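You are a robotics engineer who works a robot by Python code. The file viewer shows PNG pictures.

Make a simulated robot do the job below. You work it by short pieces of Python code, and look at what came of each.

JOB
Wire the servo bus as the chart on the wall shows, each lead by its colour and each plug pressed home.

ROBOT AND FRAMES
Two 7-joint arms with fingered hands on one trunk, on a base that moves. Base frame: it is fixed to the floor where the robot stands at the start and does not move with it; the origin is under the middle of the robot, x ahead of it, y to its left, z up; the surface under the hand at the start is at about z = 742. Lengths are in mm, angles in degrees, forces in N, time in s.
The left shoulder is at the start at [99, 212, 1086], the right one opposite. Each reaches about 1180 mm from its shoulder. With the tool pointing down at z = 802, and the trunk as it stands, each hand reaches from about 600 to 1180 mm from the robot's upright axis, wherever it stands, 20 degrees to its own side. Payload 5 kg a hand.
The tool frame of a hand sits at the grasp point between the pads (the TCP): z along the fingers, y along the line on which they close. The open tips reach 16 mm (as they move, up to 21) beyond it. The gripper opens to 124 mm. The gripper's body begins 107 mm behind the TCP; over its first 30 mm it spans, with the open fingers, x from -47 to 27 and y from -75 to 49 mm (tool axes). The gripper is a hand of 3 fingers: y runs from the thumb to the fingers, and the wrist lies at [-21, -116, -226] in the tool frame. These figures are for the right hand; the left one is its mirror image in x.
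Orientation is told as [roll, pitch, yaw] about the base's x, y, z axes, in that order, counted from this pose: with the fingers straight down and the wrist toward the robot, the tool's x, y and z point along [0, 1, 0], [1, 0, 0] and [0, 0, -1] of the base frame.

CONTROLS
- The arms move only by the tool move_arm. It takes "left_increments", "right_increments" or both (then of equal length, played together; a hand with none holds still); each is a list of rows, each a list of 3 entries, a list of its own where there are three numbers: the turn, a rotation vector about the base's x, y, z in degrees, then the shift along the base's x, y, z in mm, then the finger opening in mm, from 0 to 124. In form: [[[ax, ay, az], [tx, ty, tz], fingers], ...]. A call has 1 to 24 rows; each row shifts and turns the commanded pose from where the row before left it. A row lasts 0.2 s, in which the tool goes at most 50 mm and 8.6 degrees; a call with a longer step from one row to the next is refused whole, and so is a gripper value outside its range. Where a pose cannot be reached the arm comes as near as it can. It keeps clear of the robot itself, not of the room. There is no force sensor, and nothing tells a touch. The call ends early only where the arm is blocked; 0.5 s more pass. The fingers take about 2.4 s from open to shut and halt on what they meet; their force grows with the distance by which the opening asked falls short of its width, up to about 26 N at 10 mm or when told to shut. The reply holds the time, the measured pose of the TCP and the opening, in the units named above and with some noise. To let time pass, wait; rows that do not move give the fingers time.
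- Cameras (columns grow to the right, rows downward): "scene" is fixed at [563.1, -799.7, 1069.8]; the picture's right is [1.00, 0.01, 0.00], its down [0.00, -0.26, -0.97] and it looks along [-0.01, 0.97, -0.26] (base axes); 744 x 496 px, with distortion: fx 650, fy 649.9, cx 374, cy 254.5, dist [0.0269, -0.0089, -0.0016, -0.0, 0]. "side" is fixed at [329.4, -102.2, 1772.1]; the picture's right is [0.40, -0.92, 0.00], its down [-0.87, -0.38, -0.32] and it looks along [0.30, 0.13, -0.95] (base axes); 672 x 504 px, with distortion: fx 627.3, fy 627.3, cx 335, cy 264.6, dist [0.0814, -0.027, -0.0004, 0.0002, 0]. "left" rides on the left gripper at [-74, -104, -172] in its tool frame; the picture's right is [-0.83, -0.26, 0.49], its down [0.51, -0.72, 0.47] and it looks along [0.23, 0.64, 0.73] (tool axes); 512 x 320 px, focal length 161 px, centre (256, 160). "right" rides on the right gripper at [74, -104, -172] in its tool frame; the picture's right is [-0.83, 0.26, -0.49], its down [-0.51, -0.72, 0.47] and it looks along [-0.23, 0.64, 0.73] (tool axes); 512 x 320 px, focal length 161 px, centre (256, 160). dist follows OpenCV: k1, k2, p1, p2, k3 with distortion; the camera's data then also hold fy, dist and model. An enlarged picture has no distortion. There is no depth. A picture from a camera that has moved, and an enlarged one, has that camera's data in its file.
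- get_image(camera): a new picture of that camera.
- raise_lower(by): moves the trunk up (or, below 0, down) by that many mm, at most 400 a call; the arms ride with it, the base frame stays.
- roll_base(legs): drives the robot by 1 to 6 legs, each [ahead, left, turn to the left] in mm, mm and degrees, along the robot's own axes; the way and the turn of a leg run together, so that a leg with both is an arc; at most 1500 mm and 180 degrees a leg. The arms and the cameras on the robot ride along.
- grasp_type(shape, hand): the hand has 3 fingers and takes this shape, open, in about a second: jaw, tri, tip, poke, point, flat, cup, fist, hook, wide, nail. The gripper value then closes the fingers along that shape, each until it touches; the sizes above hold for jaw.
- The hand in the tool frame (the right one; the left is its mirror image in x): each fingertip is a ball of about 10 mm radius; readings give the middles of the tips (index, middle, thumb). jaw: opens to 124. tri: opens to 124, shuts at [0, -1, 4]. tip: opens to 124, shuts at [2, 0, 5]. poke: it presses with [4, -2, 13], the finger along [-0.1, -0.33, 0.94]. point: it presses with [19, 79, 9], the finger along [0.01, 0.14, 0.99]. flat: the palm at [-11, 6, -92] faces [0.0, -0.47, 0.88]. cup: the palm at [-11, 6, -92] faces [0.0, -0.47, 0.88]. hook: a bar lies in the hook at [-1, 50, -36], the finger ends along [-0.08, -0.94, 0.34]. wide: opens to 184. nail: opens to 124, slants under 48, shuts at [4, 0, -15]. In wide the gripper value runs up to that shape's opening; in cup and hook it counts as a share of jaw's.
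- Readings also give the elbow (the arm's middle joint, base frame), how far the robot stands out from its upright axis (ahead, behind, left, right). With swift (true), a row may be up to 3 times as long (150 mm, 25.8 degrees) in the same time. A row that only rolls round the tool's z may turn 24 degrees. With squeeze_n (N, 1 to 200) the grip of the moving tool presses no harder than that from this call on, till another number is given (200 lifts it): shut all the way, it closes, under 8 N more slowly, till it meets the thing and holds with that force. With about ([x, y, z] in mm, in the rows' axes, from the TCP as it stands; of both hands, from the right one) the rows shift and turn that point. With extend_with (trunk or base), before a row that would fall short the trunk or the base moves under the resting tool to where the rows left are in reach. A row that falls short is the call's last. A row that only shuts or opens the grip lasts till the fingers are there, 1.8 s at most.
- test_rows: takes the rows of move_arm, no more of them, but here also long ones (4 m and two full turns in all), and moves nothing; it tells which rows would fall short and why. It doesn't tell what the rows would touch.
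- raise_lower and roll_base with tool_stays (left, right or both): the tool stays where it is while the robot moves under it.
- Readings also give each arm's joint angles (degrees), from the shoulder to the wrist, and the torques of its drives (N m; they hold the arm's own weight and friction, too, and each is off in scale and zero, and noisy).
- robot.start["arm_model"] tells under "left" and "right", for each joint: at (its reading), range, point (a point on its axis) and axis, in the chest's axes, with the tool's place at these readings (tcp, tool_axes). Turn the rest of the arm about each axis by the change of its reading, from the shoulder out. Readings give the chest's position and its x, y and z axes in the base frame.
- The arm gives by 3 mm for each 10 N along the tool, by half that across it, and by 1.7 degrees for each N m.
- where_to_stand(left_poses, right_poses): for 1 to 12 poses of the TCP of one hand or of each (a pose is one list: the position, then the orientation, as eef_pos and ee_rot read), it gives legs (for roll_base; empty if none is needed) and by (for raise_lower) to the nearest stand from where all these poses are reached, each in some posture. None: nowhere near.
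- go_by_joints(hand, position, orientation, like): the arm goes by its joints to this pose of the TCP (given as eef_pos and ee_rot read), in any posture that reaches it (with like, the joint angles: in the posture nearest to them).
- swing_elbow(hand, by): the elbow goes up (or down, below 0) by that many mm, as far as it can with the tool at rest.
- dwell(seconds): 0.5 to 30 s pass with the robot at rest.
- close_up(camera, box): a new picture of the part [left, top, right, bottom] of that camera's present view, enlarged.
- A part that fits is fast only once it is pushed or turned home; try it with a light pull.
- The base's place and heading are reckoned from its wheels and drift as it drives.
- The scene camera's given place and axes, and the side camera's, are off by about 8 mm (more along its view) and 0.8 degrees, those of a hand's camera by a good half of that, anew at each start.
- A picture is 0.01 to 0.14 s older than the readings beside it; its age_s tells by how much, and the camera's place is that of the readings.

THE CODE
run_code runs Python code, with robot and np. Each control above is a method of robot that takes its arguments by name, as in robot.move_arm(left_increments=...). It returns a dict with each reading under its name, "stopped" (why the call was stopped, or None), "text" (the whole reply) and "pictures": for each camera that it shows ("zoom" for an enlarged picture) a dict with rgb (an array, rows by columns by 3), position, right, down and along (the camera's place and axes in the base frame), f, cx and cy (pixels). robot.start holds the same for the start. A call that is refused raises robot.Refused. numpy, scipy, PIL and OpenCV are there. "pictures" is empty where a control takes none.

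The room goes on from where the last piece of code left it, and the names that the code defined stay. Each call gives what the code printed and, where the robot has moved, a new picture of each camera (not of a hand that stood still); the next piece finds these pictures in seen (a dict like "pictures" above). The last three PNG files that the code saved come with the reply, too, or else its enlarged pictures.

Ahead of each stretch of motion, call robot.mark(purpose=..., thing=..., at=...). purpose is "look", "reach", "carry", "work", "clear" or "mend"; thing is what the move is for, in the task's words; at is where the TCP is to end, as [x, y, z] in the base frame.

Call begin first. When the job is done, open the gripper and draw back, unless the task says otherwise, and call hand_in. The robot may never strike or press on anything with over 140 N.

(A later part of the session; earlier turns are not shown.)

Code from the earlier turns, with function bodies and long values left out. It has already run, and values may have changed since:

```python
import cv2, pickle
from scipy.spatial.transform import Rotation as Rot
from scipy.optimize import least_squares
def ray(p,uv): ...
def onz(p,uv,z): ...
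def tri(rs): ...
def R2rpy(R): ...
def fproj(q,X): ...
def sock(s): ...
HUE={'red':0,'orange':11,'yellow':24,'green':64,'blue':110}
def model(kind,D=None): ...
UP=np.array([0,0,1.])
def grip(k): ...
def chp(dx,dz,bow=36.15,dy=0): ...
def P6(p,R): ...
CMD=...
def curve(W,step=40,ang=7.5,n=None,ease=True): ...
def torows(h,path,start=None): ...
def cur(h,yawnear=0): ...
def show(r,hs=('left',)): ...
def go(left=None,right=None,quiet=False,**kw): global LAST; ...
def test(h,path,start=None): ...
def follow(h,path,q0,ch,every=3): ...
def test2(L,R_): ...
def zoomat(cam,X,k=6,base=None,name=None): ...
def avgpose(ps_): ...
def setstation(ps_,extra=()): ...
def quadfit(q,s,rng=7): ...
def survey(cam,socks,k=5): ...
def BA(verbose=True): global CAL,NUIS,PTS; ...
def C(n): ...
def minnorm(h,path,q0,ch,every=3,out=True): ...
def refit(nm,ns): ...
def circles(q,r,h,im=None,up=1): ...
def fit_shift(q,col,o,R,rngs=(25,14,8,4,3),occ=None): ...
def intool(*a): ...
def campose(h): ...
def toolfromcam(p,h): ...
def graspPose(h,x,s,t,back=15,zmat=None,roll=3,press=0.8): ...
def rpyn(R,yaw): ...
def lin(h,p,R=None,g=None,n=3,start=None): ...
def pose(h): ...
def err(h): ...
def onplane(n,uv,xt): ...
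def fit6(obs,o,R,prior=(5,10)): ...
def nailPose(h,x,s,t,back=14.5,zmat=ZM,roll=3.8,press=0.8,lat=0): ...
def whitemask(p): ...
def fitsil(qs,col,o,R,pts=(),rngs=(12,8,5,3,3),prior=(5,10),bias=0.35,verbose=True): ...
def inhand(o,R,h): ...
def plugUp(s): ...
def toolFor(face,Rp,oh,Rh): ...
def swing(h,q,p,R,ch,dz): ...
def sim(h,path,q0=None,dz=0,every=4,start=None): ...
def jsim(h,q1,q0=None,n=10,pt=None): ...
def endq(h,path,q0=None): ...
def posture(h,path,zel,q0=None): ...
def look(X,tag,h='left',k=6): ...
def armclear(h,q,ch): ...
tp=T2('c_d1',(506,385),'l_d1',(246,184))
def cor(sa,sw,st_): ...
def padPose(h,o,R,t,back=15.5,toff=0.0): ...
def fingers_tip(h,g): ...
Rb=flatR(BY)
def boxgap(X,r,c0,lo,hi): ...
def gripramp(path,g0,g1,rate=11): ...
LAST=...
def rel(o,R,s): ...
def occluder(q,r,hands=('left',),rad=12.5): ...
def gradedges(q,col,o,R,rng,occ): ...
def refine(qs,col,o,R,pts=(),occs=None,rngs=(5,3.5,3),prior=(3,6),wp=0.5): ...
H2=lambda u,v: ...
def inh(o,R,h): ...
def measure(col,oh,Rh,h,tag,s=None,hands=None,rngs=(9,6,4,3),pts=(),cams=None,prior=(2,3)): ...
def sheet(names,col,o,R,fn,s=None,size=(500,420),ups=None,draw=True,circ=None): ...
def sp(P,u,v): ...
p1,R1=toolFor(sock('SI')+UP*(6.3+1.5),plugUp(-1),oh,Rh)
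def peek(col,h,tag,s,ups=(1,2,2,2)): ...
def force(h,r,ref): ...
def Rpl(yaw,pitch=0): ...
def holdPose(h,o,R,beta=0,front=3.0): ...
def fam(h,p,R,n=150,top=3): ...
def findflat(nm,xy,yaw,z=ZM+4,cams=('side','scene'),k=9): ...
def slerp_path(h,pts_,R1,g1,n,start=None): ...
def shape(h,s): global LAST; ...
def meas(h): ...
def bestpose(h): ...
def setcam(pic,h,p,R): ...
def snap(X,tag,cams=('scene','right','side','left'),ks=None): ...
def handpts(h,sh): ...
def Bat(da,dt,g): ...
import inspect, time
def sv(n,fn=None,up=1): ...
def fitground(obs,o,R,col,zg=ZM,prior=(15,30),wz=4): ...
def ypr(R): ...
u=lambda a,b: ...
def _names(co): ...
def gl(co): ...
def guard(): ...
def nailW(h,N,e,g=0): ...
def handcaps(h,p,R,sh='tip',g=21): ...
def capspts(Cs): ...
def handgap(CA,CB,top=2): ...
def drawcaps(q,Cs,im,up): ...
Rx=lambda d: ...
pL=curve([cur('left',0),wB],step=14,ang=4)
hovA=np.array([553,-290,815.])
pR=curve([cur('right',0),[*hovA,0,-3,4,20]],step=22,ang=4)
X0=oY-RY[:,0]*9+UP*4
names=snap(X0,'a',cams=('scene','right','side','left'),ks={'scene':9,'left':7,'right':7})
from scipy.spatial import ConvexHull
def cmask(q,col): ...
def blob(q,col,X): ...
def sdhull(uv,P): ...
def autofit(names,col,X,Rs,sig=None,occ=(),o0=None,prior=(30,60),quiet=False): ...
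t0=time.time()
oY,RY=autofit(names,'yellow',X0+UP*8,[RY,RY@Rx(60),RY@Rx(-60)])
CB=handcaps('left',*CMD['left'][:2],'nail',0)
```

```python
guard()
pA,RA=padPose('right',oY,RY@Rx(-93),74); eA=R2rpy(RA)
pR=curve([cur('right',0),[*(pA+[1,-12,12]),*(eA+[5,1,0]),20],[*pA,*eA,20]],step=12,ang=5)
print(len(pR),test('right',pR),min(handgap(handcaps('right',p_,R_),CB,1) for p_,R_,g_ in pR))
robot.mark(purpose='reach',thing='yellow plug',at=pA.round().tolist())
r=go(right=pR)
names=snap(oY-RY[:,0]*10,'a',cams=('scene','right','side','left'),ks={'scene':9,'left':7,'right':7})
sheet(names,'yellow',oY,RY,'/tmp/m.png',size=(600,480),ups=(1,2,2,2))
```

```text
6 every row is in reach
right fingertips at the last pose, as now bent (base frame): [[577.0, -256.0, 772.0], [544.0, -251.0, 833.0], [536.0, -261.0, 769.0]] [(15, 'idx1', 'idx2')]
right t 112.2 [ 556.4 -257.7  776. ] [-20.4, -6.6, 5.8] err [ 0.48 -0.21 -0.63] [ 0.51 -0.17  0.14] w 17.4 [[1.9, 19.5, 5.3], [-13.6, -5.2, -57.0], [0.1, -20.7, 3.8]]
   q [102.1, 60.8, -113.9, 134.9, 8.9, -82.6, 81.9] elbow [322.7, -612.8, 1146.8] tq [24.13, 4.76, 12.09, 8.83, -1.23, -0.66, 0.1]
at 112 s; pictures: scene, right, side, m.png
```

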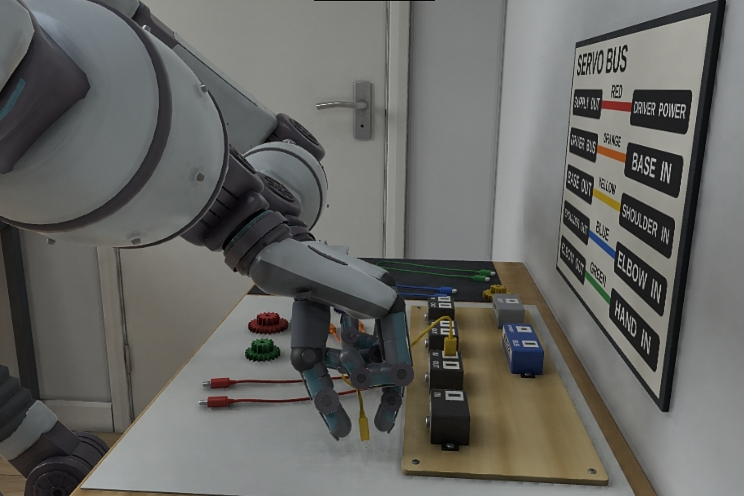

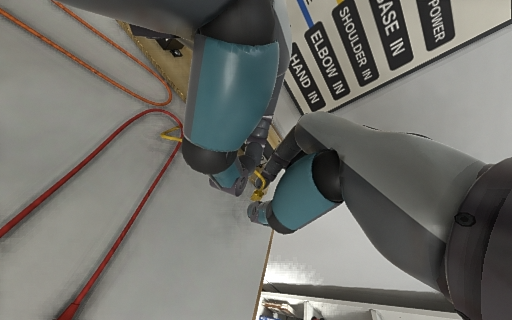

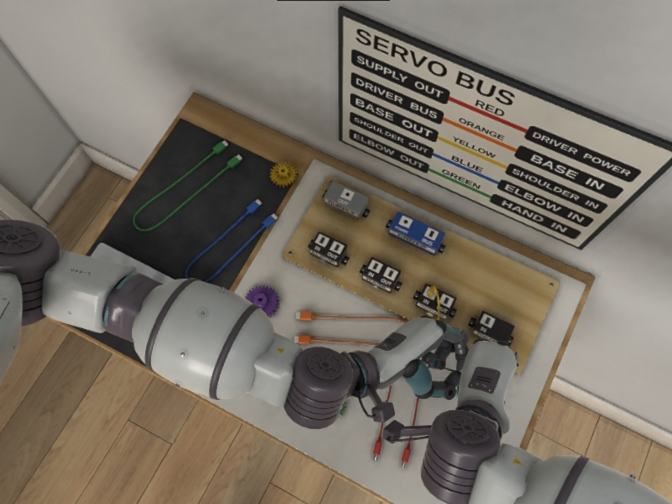

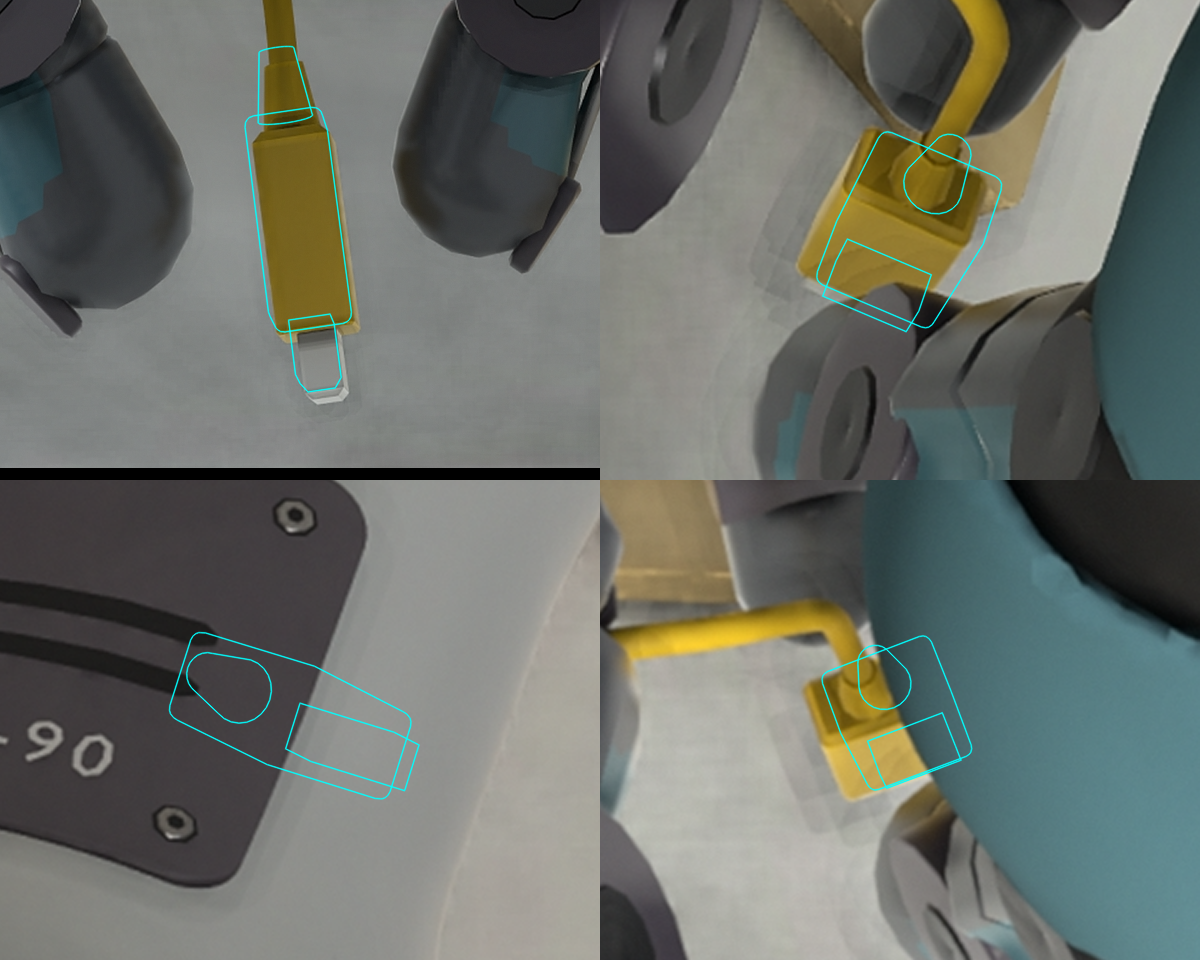

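```python
guard()
def occs(hs=('left','right')):
    out=[]
    for h in hs:
        sh=LAST[h+'_shape']; out+=handcaps(h,*bestpose(h),'tip' if sh=='tip' else 'nail',LAST[h+'_gripper_width']+(3 if sh=='tip' else 0))
    return out
oY,RY=autofit([names[0],names[1],names[3]],'yellow',oY-RY[:,0]*10,[RY],o0=oY,occ=occs(),prior=(5,8))
sheet(names,'yellow',oY,RY,'/tmp/m.png',size=(600,480),ups=(1,2,2,2))
p2,R2_=padPose('right',oY,RY@Rx(-93),74); print(p2-pA,R2rpy(R2_),eA); inhand(oY,RY,'right')
```

```text
fit [ 558.8  -266.01  757.73] [-76.3  53.7 102.1] cost [np.float64(63.0)] n [('c_a', 74), ('r_a', 56), ('l_a', 72)] shifts [-0.  -0.1  0.7  0.4  0.1  1. ] sd [0.4 1.  0.8 0.7 0.7 0.8]
[ 0.67  1.22 -1.78] [-19.96  -5.38   6.35] [-20.9   -6.38   5.71]
in hand: face [-1.41 -0.1  20.88] axis [-0.26 -0.01  0.97] w [-0.97 -0.03 -0.26] t_eff 75.0
at 112 s; pictures: m.png
```

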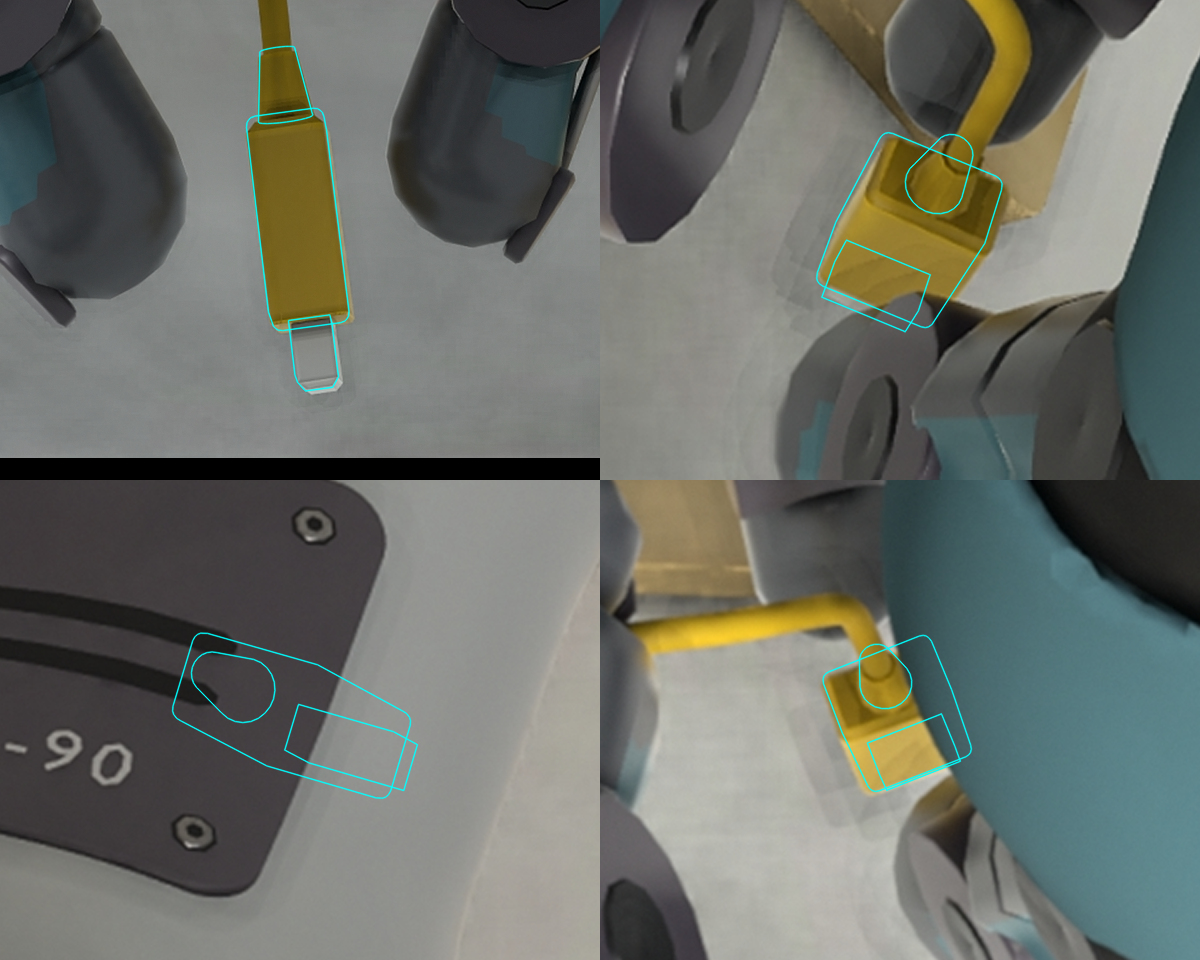

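```python
guard()
p2,_=padPose('right',oY+np.array([0,.5,-.6]),RY@Rx(-93),74,back=15)
robot.mark(purpose='reach',thing='yellow plug',at=p2.round().tolist())
r=go(right=[(p2,RA,20),(p2,RA,0)],squeeze_n=15)
names=snap(oY-RY[:,0]*10,'a',cams=('scene','right','side','left'),ks={'scene':9,'left':7,'right':7})
sheet(names,'yellow',oY,RY,'/tmp/m.png',size=(600,480),ups=(1,2,2,2))
```

```text
right t 113.5 [ 557.3 -257.2  772.5] [-20.4, -6.6, 5.8] err [ 0.64 -1.14 -1.34] [ 0.51 -0.17  0.14] w 1.9 [[3.1, 8.9, 5.0], [-12.7, -4.8, -61.0], [0.3, -12.9, 2.6]]
   q [101.8, 60.5, -113.9, 134.5, 8.8, -82.5, 82.0] elbow [326.1, -611.9, 1145.9] tq [24.66, 5.69, 11.69, 8.4, -1.3, -0.59, 0.15]
at 113 s; pictures: scene, right, side, m.png
```

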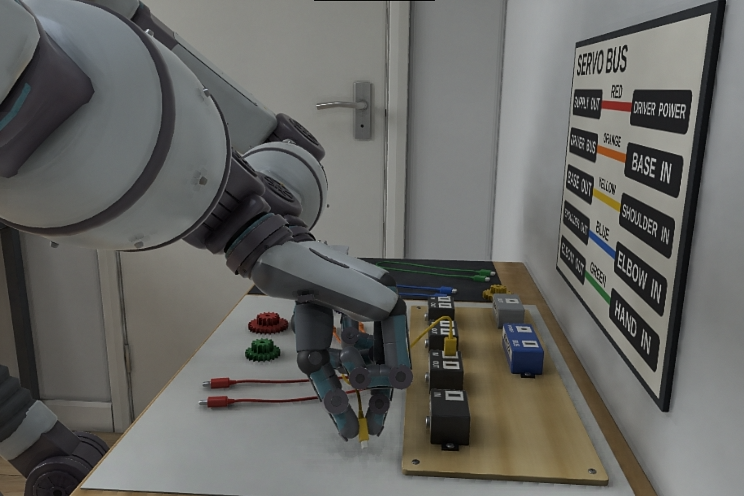

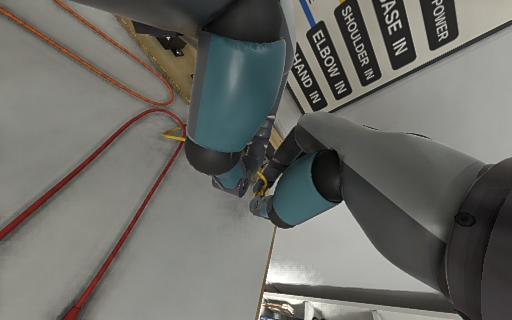

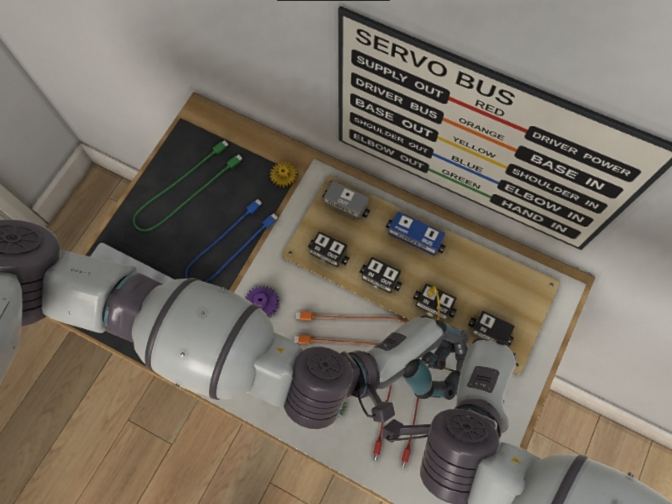

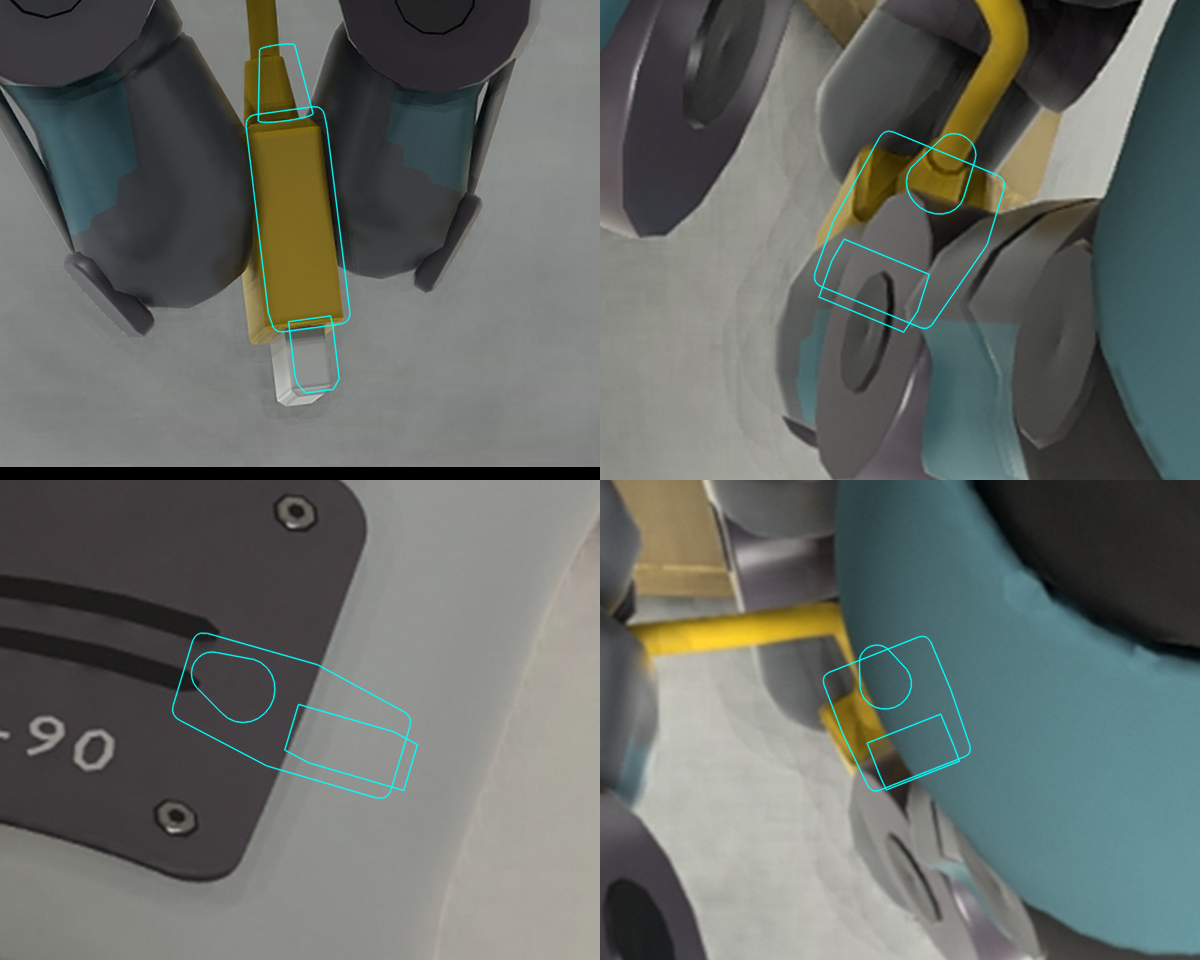

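```python
guard()
_s=inspect.getsource(autofit).replace("prior=(30,60),quiet=False):","prior=(30,60),quiet=False,pts=(),wp=1.5):").replace("            return np.r_[np.concatenate(r_),x_[:3]/prior[0]","""            for q,P,uv in pts:
                i=[j for j,v in enumerate(V) if np.allclose(v[0]['position'],q['position'])]; s_=q['f']/((oo-q['position'])@q['along'])
                r_.append(((fproj(q,oo+Rr@np.array(P,float))[0]-uv)/s_+(x_[6+2*i[0]:8+2*i[0]] if i else 0))/0.25*wp)
            return np.r_[np.concatenate(r_),x_[:3]/prior[0]""")
open('/tmp/af.py','w').write(_s); exec(compile(_s,'/tmp/af.py','exec'))
pts=[sp(cor(1,1,1),270,327),sp(cor(1,1,-1),343,320),sp(cor(-1,1,1),251,128),sp(cor(-1,1,-1),319,124),sp(cor(1,-1,1),251,342),sp(cor(-1,-1,-1),866,150),sp(cor(-1,-1,1),852,212)]
oY,RY=autofit([names[0],names[1],names[3]],'yellow',oY-RY[:,0]*10,[RY],o0=oY,occ=occs(),prior=(5,15),pts=pts)
sheet(names,'yellow',oY,RY,'/tmp/m.png',size=(600,480),ups=(1,2,2,2))
oh,Rh=inhand(oY,RY,'right')
```

```text
fit [ 557.16 -264.09  755.68] [-75.3  58.8  96.8] cost [np.float64(19.3)] n [('c_a', 31)] shifts [ 0.7 -0.2] sd [0.6 0.6 0.4 1.9 1.2 1.7]
in hand: face [-1.09 -2.32 19.69] axis [-0.17 -0.01  0.99] w [-0.98  0.07 -0.17] t_eff 80.1
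at 113 s; pictures: m.png
```

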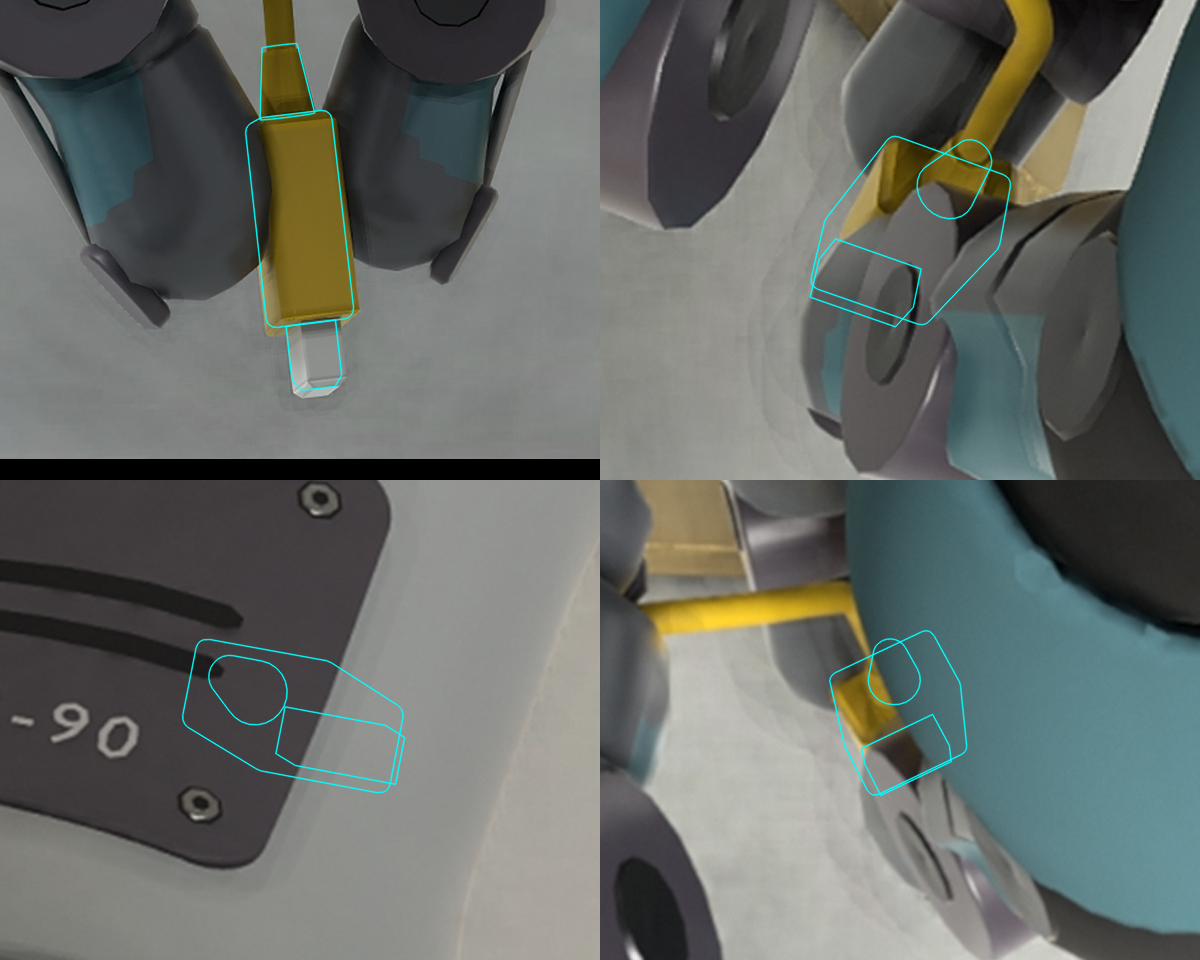

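```python
guard()
oY,RY,res=fit6(pts[:5],oY,RY,(1,3)); print(oY,ypr(RY),res.round(0))
oh,Rh=inhand(oY,RY,'right')
pH,RH=toolFor(sock('BO')+UP*22,plugUp(1),oh,Rh); eH=rpyn(RH,86); print(pH,eH)
c0=cur('left',0); c0[6]=16
pL=[(CMD['left'][0],CMD['left'][1],16)]+curve([c0,[538,-180,835,-44,-2,0,16],[535,-30,880,-24,0,6,16],[545,120,855,-10,0,15,16]],step=42)
pR=[tuple(CMD['right'])]*3+curve([cur('right',0),[560,-250,815,-12,-5,14,0],[585,-140,850,*(eH[:2]*.5),52,0],[*(pH+[-14,-6,18]),*eH,0],[*pH,*eH,0]],step=30,ang=7)
print(len(pL),len(pR),test2(pL,pR)); sim('left',pL); sim('right',pR)
print([handgap(handcaps('right',*pR[min(i,len(pR)-1)][:2]),handcaps('left',*pL[min(i,len(pL)-1)][:2],'nail',16),1)[0][0] for i in range(max(len(pL),len(pR)))])
def wallgap(h,p,R,sh='tip',g=21):
    P,r1,I=capspts(handcaps(h,p,R,sh,g)); return (824+0.068*P[:,1]-P[:,0]-r1).min().round()
print([wallgap('right',p_,R_) for p_,R_,g_ in pR][-6:])
```

```text
[ 557.41 -263.81  755.02] [-77.9  53.3  89.2] [ 1.  1. -1.  1. -1. -0.  1. -3.  0.  0.]
in hand: face [-0.6  -2.13 20.25] axis [-0.27 -0.02  0.96] w [-0.95  0.17 -0.26] t_eff 74.4
[661.41 -42.55 819.41] [15.56 -1.33 76.45]
11 18 every row is in reach
left fingertips at the last pose, as now bent (base frame): [[552.0, 119.0, 870.0], [536.0, 143.0, 921.0], [536.0, 118.0, 872.0]]
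right fingertips at the last pose, as now bent (base frame): [[660.0, -33.0, 815.0], [688.0, -56.0, 872.0], [658.0, -55.0, 815.0]]
0 [ 545. -207.  792.] [ 77.  30. -91. 120.  -4. -52. 127.] elb [399. 420. 947.] wr [425. -21. 916.] (38, 339)
4 [535. -95. 871.] [ 91.  38. -92. 135.  18. -73. 116.] elb [ 430.  478. 1052.] wr [ 411.   35. 1050.] (161, 336)
8 [540.  64. 871.] [ 97.  51. -93. 141.  28. -84. 110.] elb [ 383.  559. 1114.] wr [ 411.  118. 1084.] (208, 360)
10 [545. 120. 855.] [ 97.  55. -95. 140.  28. -85. 108.] elb [ 356.  584. 1124.] wr [ 418.  148. 1073.] (205, 367)
worst (table, wall, joint) [ 38. 333.   3.]
0 [ 557. -256.  774.] [ 102.   60. -114.  135.    9.  -83.   82.] elb [ 326. -611. 1145.] wr [ 412. -210.  978.] (165, 338)
4 [ 559. -252.  810.] [ 107.   67. -112.  137.   15.  -69.   75.] elb [ 282. -641. 1177.] wr [ 420. -249. 1023.] (210, 339)
8 [ 570. -203.  842.] [ 116.   70. -114.  132.   42.  -41.   49.] elb [ 270. -650. 1212.] wr [ 478. -288. 1063.] (232, 278)
12 [ 592. -122.  850.] [ 125.   57. -120.  119.   90.  -28.    2.] elb [ 362. -596. 1247.] wr [ 578. -254. 1067.] (208, 180)
16 [655. -45. 830.] [ 114.   42. -109.   98.  122.  -42.  -37.] elb [ 451. -507. 1197.] wr [ 705. -181. 1038.] (178, 58)
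17 [661. -43. 819.] [ 113.   41. -109.   96.  123.  -42.  -38.] elb [ 455. -501. 1190.] wr [ 712. -179. 1028.] (168, 52)
worst (table, wall, joint) [165.  52.   7.]
[11, 10, 23, 55, 93, 127, 148, 168, 188, 208, 216, 208, 187, 167, 147, 131, 128, 131]
[np.float64(162.0), np.float64(136.0), np.float64(102.0), np.float64(68.0), np.float64(44.0), np.float64(38.0)]
at 113 s; pictures: scene, side
```

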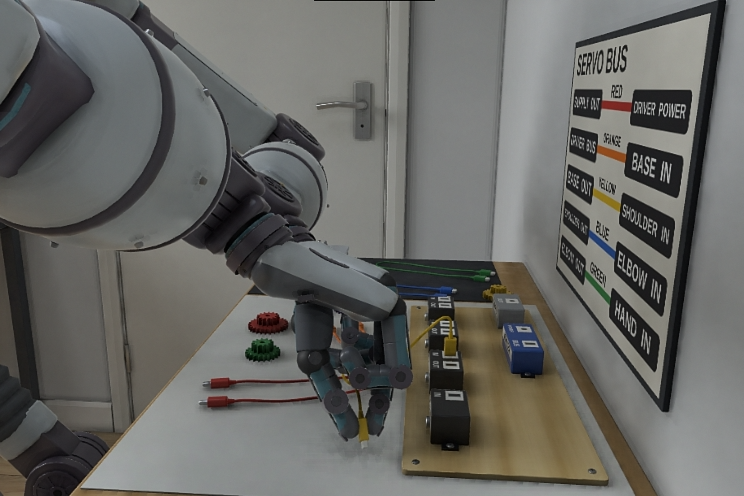

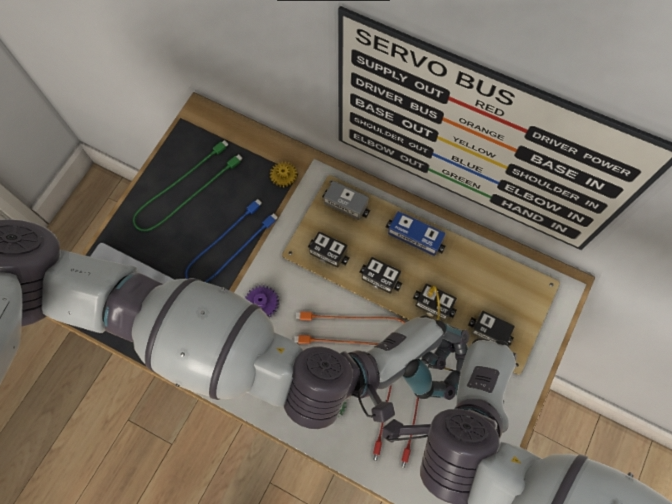

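```python
guard()
pL=[(CMD['left'][0],CMD['left'][1],16)]+curve([c0,[538,-180,835,-44,-2,0,16],[545,-30,875,-24,0,6,16],[560,120,850,-10,0,15,16]],step=42)
robot.mark(purpose='carry',thing='yellow plug to BASE OUT',at=pH.round().tolist())
r=go(left=pL,right=pR)
def look(col,h,oh,Rh,s=None,tag='a',ks=None,dz=0):
    p,Rt,_=CMD[h]; o_,R_=p+Rt@oh,Rt@Rh
    nm=snap(o_-R_[:,0]*3+UP*dz,tag,cams=('scene','right','side','left'),ks={**{'scene':10,'left':7,'right':7},**(ks or {})})
    sheet(nm,col,o_,R_,'/tmp/m.png',s,size=(600,480),ups=(1,2,2,2)); return nm,o_,R_
names,o,R=look('yellow','right',oh,Rh,'BO')
```

```text
left t 118.2 [559.8 119.9 851.4] [-10.4, -0.2, 15.1] err [-0.2 -0.1  1.4] [-0.33 -0.3   0.1 ] w 15.4 [[-4.9, 18.3, -13.8], [13.2, -3.7, -56.7], [-2.6, -19.2, -15.0]]
   q [97.1, 55.1, -93.9, 138.2, 27.7, -83.9, 106.9] elbow [353.6, 582.2, 1123.2] tq [26.64, 3.75, 16.23, 2.41, -1.1, -0.38, -0.62]
right t 118.2 [661.5 -43.2 817.7] [16.0, -1.6, 76.2] err [ 0.09 -0.65 -1.71] [ 0.37  0.36 -0.24] w 1.7 [[3.1, 8.9, 5.0], [-12.9, -2.2, -71.0], [0.3, -12.9, 2.6]]
   q [112.4, 41.3, -107.5, 95.5, 122.1, -42.3, -37.9] elbow [451.6, -502.4, 1182.7] tq [38.24, 1.55, 16.17, 3.23, 0.79, 0.26, 0.19]
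at 118 s; pictures: scene, right, left, side, m.png
```

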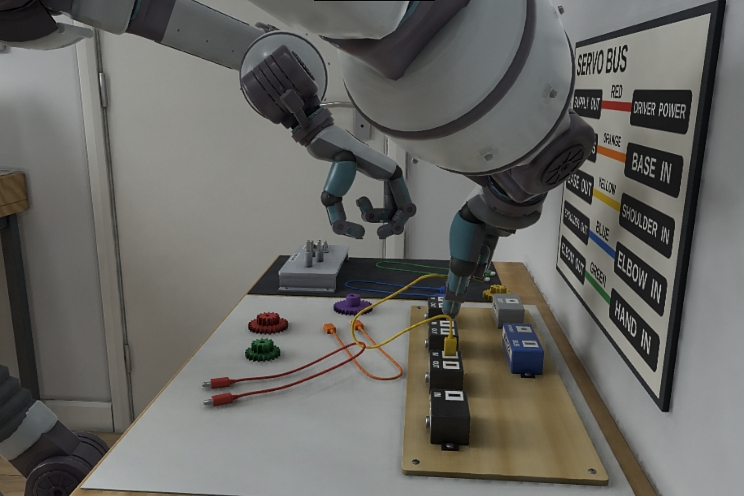

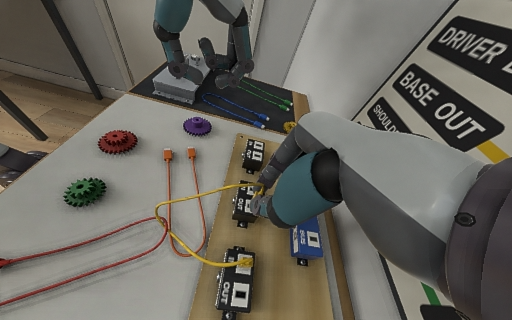

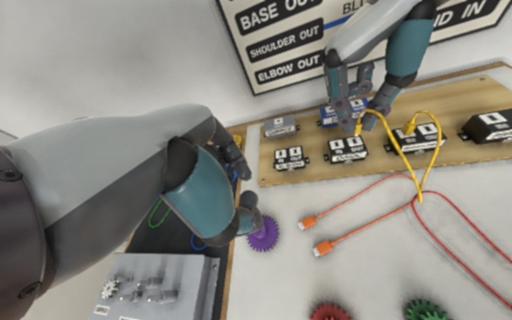

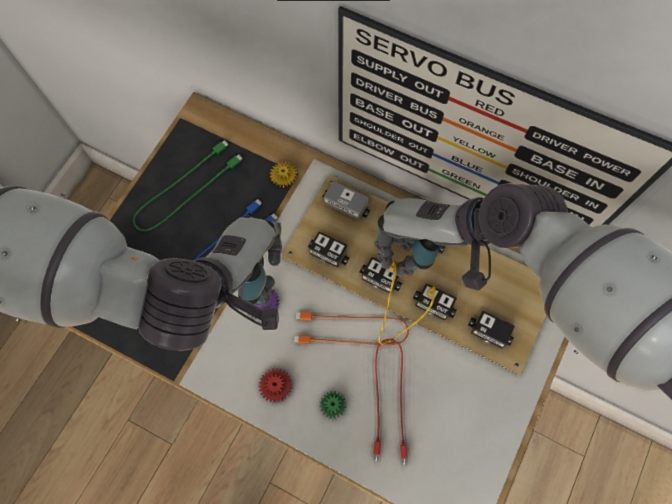

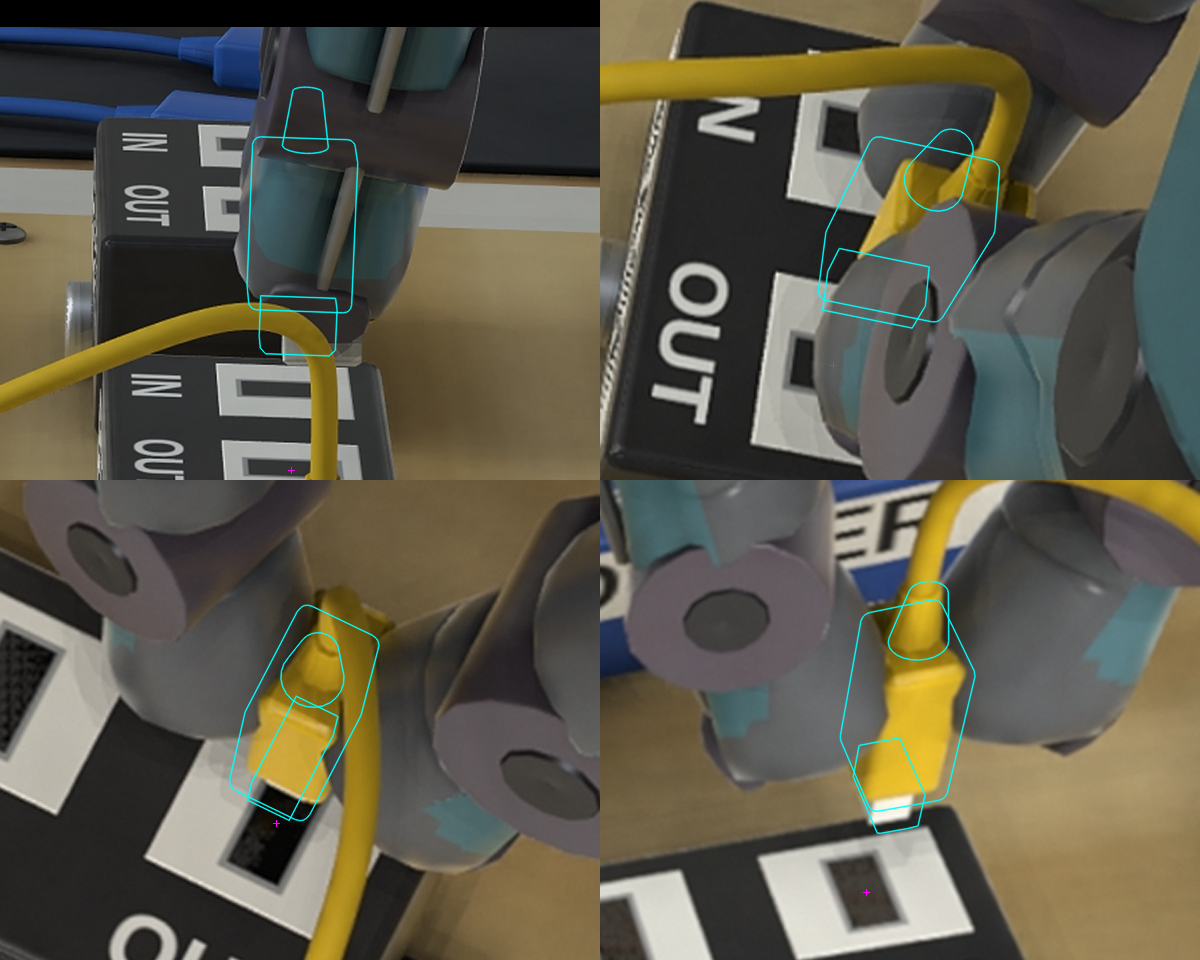

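```python
guard()
S=sock('BO')
def unp(u_,v_,z=None):
    q,_,uv=sp(None,u_,v_); return ((onz(q,uv,S[2] if z is None else z)-S)@Rb)[:2].round(1)
print('left plate',[unp(*x_) for x_ in[(758,856),(929,829),(974,931),(801,960)]],'hole',[unp(*x_) for x_ in[(822,858),(873,847),(907,925),(853,936)]])
print('side plate',[unp(*x_) for x_ in[(146,858),(308,936)]],'hole',[unp(*x_) for x_ in[(222,868),(283,893)]])
print('scene plate',[unp(*x_) for x_ in[(222,440),(216,363),(347,367),(355,420),(220,415)]])
print('right plate',[unp(*x_) for x_ in[(778,271),(751,441)]],'hole',[unp(*x_) for x_ in[(791,331),(782,398)]])
tp=lambda sw,st:(6.3,sw*4.4,st*1.9)
pts=[sp(cor(-1,-1,-1),264,699),sp(cor(-1,-1,1),336,728),sp(cor(1,-1,-1),248,768),sp(cor(1,-1,1),319,801),sp(cor(-1,1,-1),322,594),sp(cor(-1,1,1),390,622),
 sp(cor(-1,-1,-1),891,679),sp(cor(-1,-1,1),961,665),sp(cor(1,-1,-1),867,802),sp(cor(1,-1,1),935,787),sp(cor(-1,1,-1),872,612),sp(tp(-1,-1),872,823),sp(tp(-1,1),908,816),
 sp(tp(-1,1),284,362),sp(tp(1,1),359,366),sp(cor(-1,-1,-1),906,162),sp(cor(1,-1,-1),860,252),sp(cor(-1,1,-1),1032,188)]
def fitpts(pts,o,R,prior=(5,10),sig={'c':.3,'s':.5,'l':1.2,'r':1.2},sp_=0.3):
    cams=[]
    for q,_,_ in pts:
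        if not any(q is c_ for c_ in cams): cams.append(q)
    sg=np.repeat([sig['c'] if c_['position'][1]<-780 else sig['s'] if c_['position'][2]>1700 else sig['l'] for c_ in cams],2)
    def f(x_):
        Rr=Rot.from_rotvec(np.radians(x_[3:6])).as_matrix()@R; r_=[]
        for q,P,uv in pts:
            i=[j for j,c_ in enumerate(cams) if c_ is q][0]; s_=q['f']/((o-q['position'])@q['along'])
            r_.append(((fproj(q,o+x_[:3]+Rr@np.array(P,float))[0]-uv)/s_+x_[6+2*i:8+2*i])/sp_)
        return np.r_[np.concatenate(r_),x_[:3]/prior[0],x_[3:6]/prior[1],x_[6:]/sg]
    s1=least_squares(f,np.zeros(6+2*len(cams)),loss='soft_l1',f_scale=1.2); x_=s1.x
    print('res mm',(s1.fun[:2*len(pts)]*sp_).round(1),'shifts',x_[6:].round(1),'sd',np.sqrt(np.diag(np.linalg.inv(s1.jac.T@s1.jac)))[:6].round(1))
    return o+x_[:3],Rot.from_rotvec(np.radians(x_[3:6])).as_matrix()@R
o1,R1=fitpts(pts,o,R); rel(o1,R1,'BO'); inhand(o1,R1,'right')
sheet(names,'yellow',o1,R1,'/tmp/m.png','BO',size=(600,480),ups=(1,2,2,2))
```

```text
Traceback (most recent call last):
  File "code126", line 5, in <module>
    print('left plate',[unp(*x_) for x_ in[(758,856),(929,829),(974,931),(801,960)]],'hole',[unp(*x_) for x_ in[(822,858),(873,847),(907,925),(853,936)]])
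                        ~~~^^^^^
  File "code126", line 4, in unp
    q,_,uv=sp(None,u_,v_); return ((onz(q,uv,S[2] if z is None else z)-S)@Rb)[:2].round(1)
           ~~^^^^^^^^^^^^
  File "code63", line 15, in sp
    size=PANEL[0][4]; q,k,x0,y0,_=PANEL[int(u//size[0])+2*int(v//size[1])]; return (q,P,((u+x0+.5)/k-.5,(v+y0+.5)/k-.5))
                                  ~~~~~^^^^^^^^^^^^^^^^^^^^^^^^^^^^^^^^^^^
IndexError: list index out of range
at 118 s; pictures: none, as the robot has not moved
```

```python
guard()
print('left plate',[unp(*x_) for x_ in[(758,856),(929,829),(974,931),(801,959)]],'hole',[unp(*x_) for x_ in[(822,858),(873,847),(907,925),(853,936)]])
print('side plate',[unp(*x_) for x_ in[(146,858),(308,936)]],'hole',[unp(*x_) for x_ in[(222,868),(283,893)]])
print('scene plate',[unp(*x_) for x_ in[(222,440),(216,363),(347,367),(355,420),(220,415)]])
print('right plate',[unp(*x_) for x_ in[(778,271),(751,441)]],'hole',[unp(*x_) for x_ in[(791,331),(782,398)]])
tp=lambda sw,st:(6.3,sw*4.4,st*1.9)
pts=[sp(cor(-1,-1,-1),264,699),sp(cor(-1,-1,1),336,728),sp(cor(1,-1,-1),248,768),sp(cor(1,-1,1),319,801),sp(cor(-1,1,-1),322,594),sp(cor(-1,1,1),390,622),
 sp(cor(-1,-1,-1),891,679),sp(cor(-1,-1,1),961,665),sp(cor(1,-1,-1),867,802),sp(cor(1,-1,1),935,787),sp(cor(-1,1,-1),872,612),sp(tp(-1,-1),872,823),sp(tp(-1,1),908,816),
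 sp(tp(-1,1),284,362),sp(tp(1,1),359,366),sp(cor(-1,-1,-1),906,162),sp(cor(1,-1,-1),860,252),sp(cor(-1,1,-1),1032,188)]
def fitpts(pts,o,R,prior=(5,10),sig={'c':.3,'s':.5,'l':1.2,'r':1.2},sp_=0.3):
    cams=[]
    for q,_,_ in pts:
        if not any(q is c_ for c_ in cams): cams.append(q)
    sg=np.repeat([sig['c'] if c_['position'][1]<-780 else sig['s'] if c_['position'][2]>1700 else sig['l'] for c_ in cams],2)
    def f(x_):
        Rr=Rot.from_rotvec(np.radians(x_[3:6])).as_matrix()@R; r_=[]
        for q,P,uv in pts:
            i=[j for j,c_ in enumerate(cams) if c_ is q][0]; s_=q['f']/((o-q['position'])@q['along'])
            r_.append(((fproj(q,o+x_[:3]+Rr@np.array(P,float))[0]-uv)/s_+x_[6+2*i:8+2*i])/sp_)
        return np.r_[np.concatenate(r_),x_[:3]/prior[0],x_[3:6]/prior[1],x_[6:]/sg]
    s1=least_squares(f,np.zeros(6+2*len(cams)),loss='soft_l1',f_scale=1.2); x_=s1.x
    print('res mm',(s1.fun[:2*len(pts)]*sp_).round(1),'shifts',x_[6:].round(1),'sd',np.sqrt(np.diag(np.linalg.inv(s1.jac.T@s1.jac)))[:6].round(1))
    return o+x_[:3],Rot.from_rotvec(np.radians(x_[3:6])).as_matrix()@R
o1,R1=fitpts(pts,o,R); rel(o1,R1,'BO'); inhand(o1,R1,'right')
sheet(names,'yellow',o1,R1,'/tmp/m.png','BO',size=(600,480),ups=(1,2,2,2))
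```

```text
left plate [array([8.6, 9.8]), array([ 8.1, -9.2]), array([-8.5, -9.2]), array([-8.5,  9.4])] hole [array([6.5, 3.1]), array([ 6.9, -2.7]), array([-6. , -2.8]), array([-6.3,  3.1])]
side plate [array([-8.5,  9.2]), array([-8.4, -7.3])] hole [array([-6.2,  2.6]), array([-5.8, -3.5])]
scene plate [array([-8.3,  9.5]), array([-8.3, 37.5]), array([ 8.6, 37.7]), array([ 8.7, 18.3]), array([-8.3, 18.4])]
right plate [array([-7.2,  9.3]), array([-7.5, -9.8])] hole [array([-4.9,  2.8]), array([-4.9, -4.6])]
res mm [-0.2 -0.  -0.1  0.6 -0.  -0.2  0.   0.1 -0.  -0.7  0.4  0.  -0.   0.   0.6 -0.  -0.1 -0.2  0.3  0.  -1.6 -0.8 -0.1  0.3 -0.   0.3  0.2  0.2 -0.2 -0.1  0.1
 -0.1  0.1  0.2 -0.2 -0.1] shifts [-0.   0.3 -0.1  0.3  0.  -0.1  0.6  0.9] sd [0.3 0.5 0.4 0.5 0.5 1. ]
tip-socket [ 3.02 -0.49 14.7 ] axis [ 0.01 -0.   -1.  ] tilt deg [ 0.56 -0.15] yaw -0.5
in hand: face [-3.76 -2.12 20.41] axis [-0.28 -0.02  0.96] w [-0.95  0.16 -0.27] t_eff 73.9
at 118 s; pictures: m.png
```

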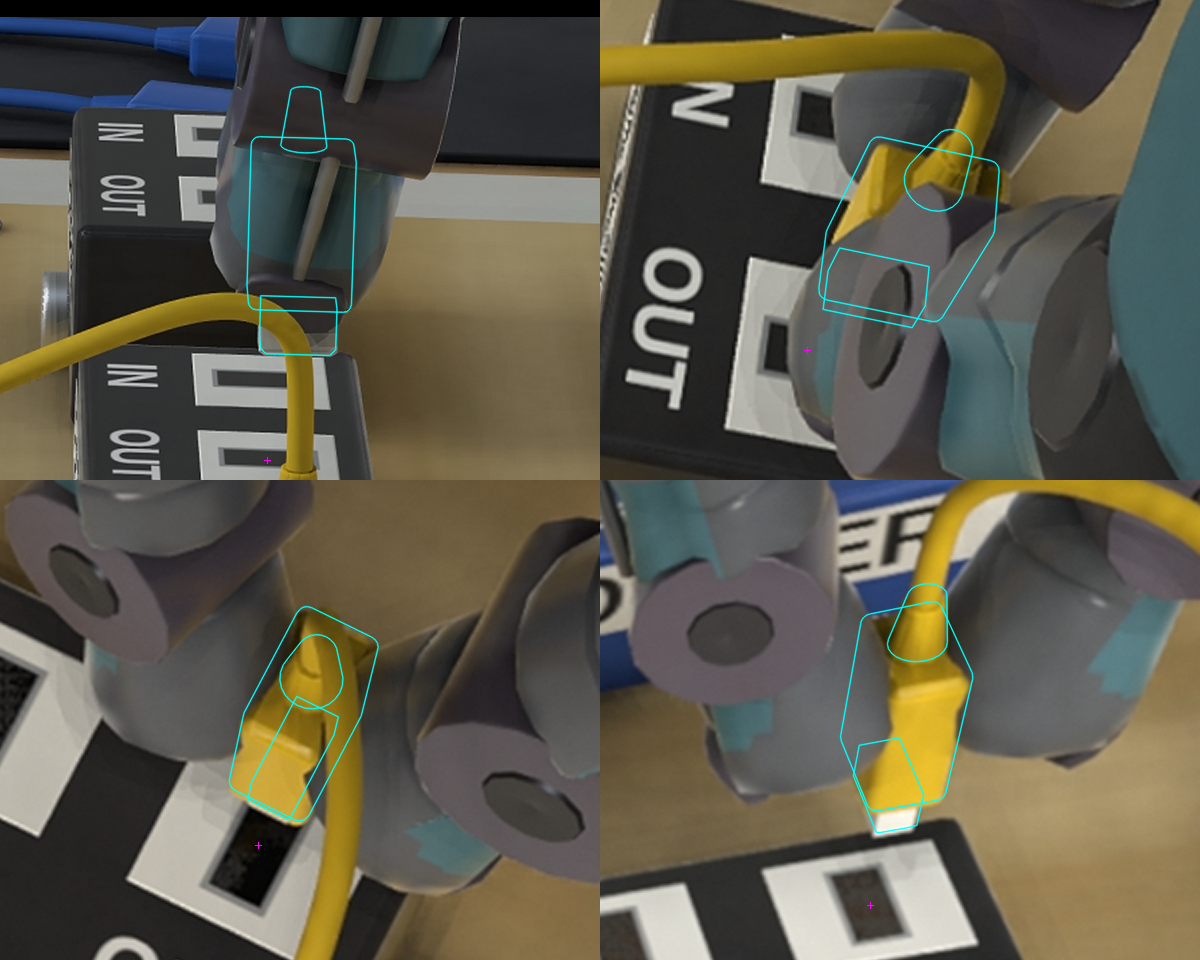

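```python
guard()
oh,Rh=inhand(o1,R1,'right')
pI,RI=toolFor(S+UP*(6.3+3),plugUp(1),oh,Rh)
robot.mark(purpose='carry',thing='yellow plug to BASE OUT',at=pI.round().tolist())
r=go(right=lin('right',pI,RI,n=3)); ref=r['right_joint torques']
names,o,R=look('yellow','right',oh,Rh,'BO')
```

```text
in hand: face [-3.76 -2.12 20.41] axis [-0.28 -0.02  0.96] w [-0.95  0.16 -0.27] t_eff 73.9
right t 119.3 [659.4 -40.9 806.5] [16.2, -1.4, 76.7] err [ 0.72  1.02 -1.19] [ 0.03  0.06 -0.2 ] w 1.7 [[3.1, 8.9, 5.0], [-12.9, -2.2, -71.0], [0.3, -12.9, 2.6]]
   q [111.3, 40.9, -107.2, 95.0, 122.0, -42.5, -38.6] elbow [454.8, -501.2, 1173.8] tq [38.61, 1.07, 16.29, 3.09, 0.66, 0.21, 0.1]
at 119 s; pictures: scene, right, side, m.png
```

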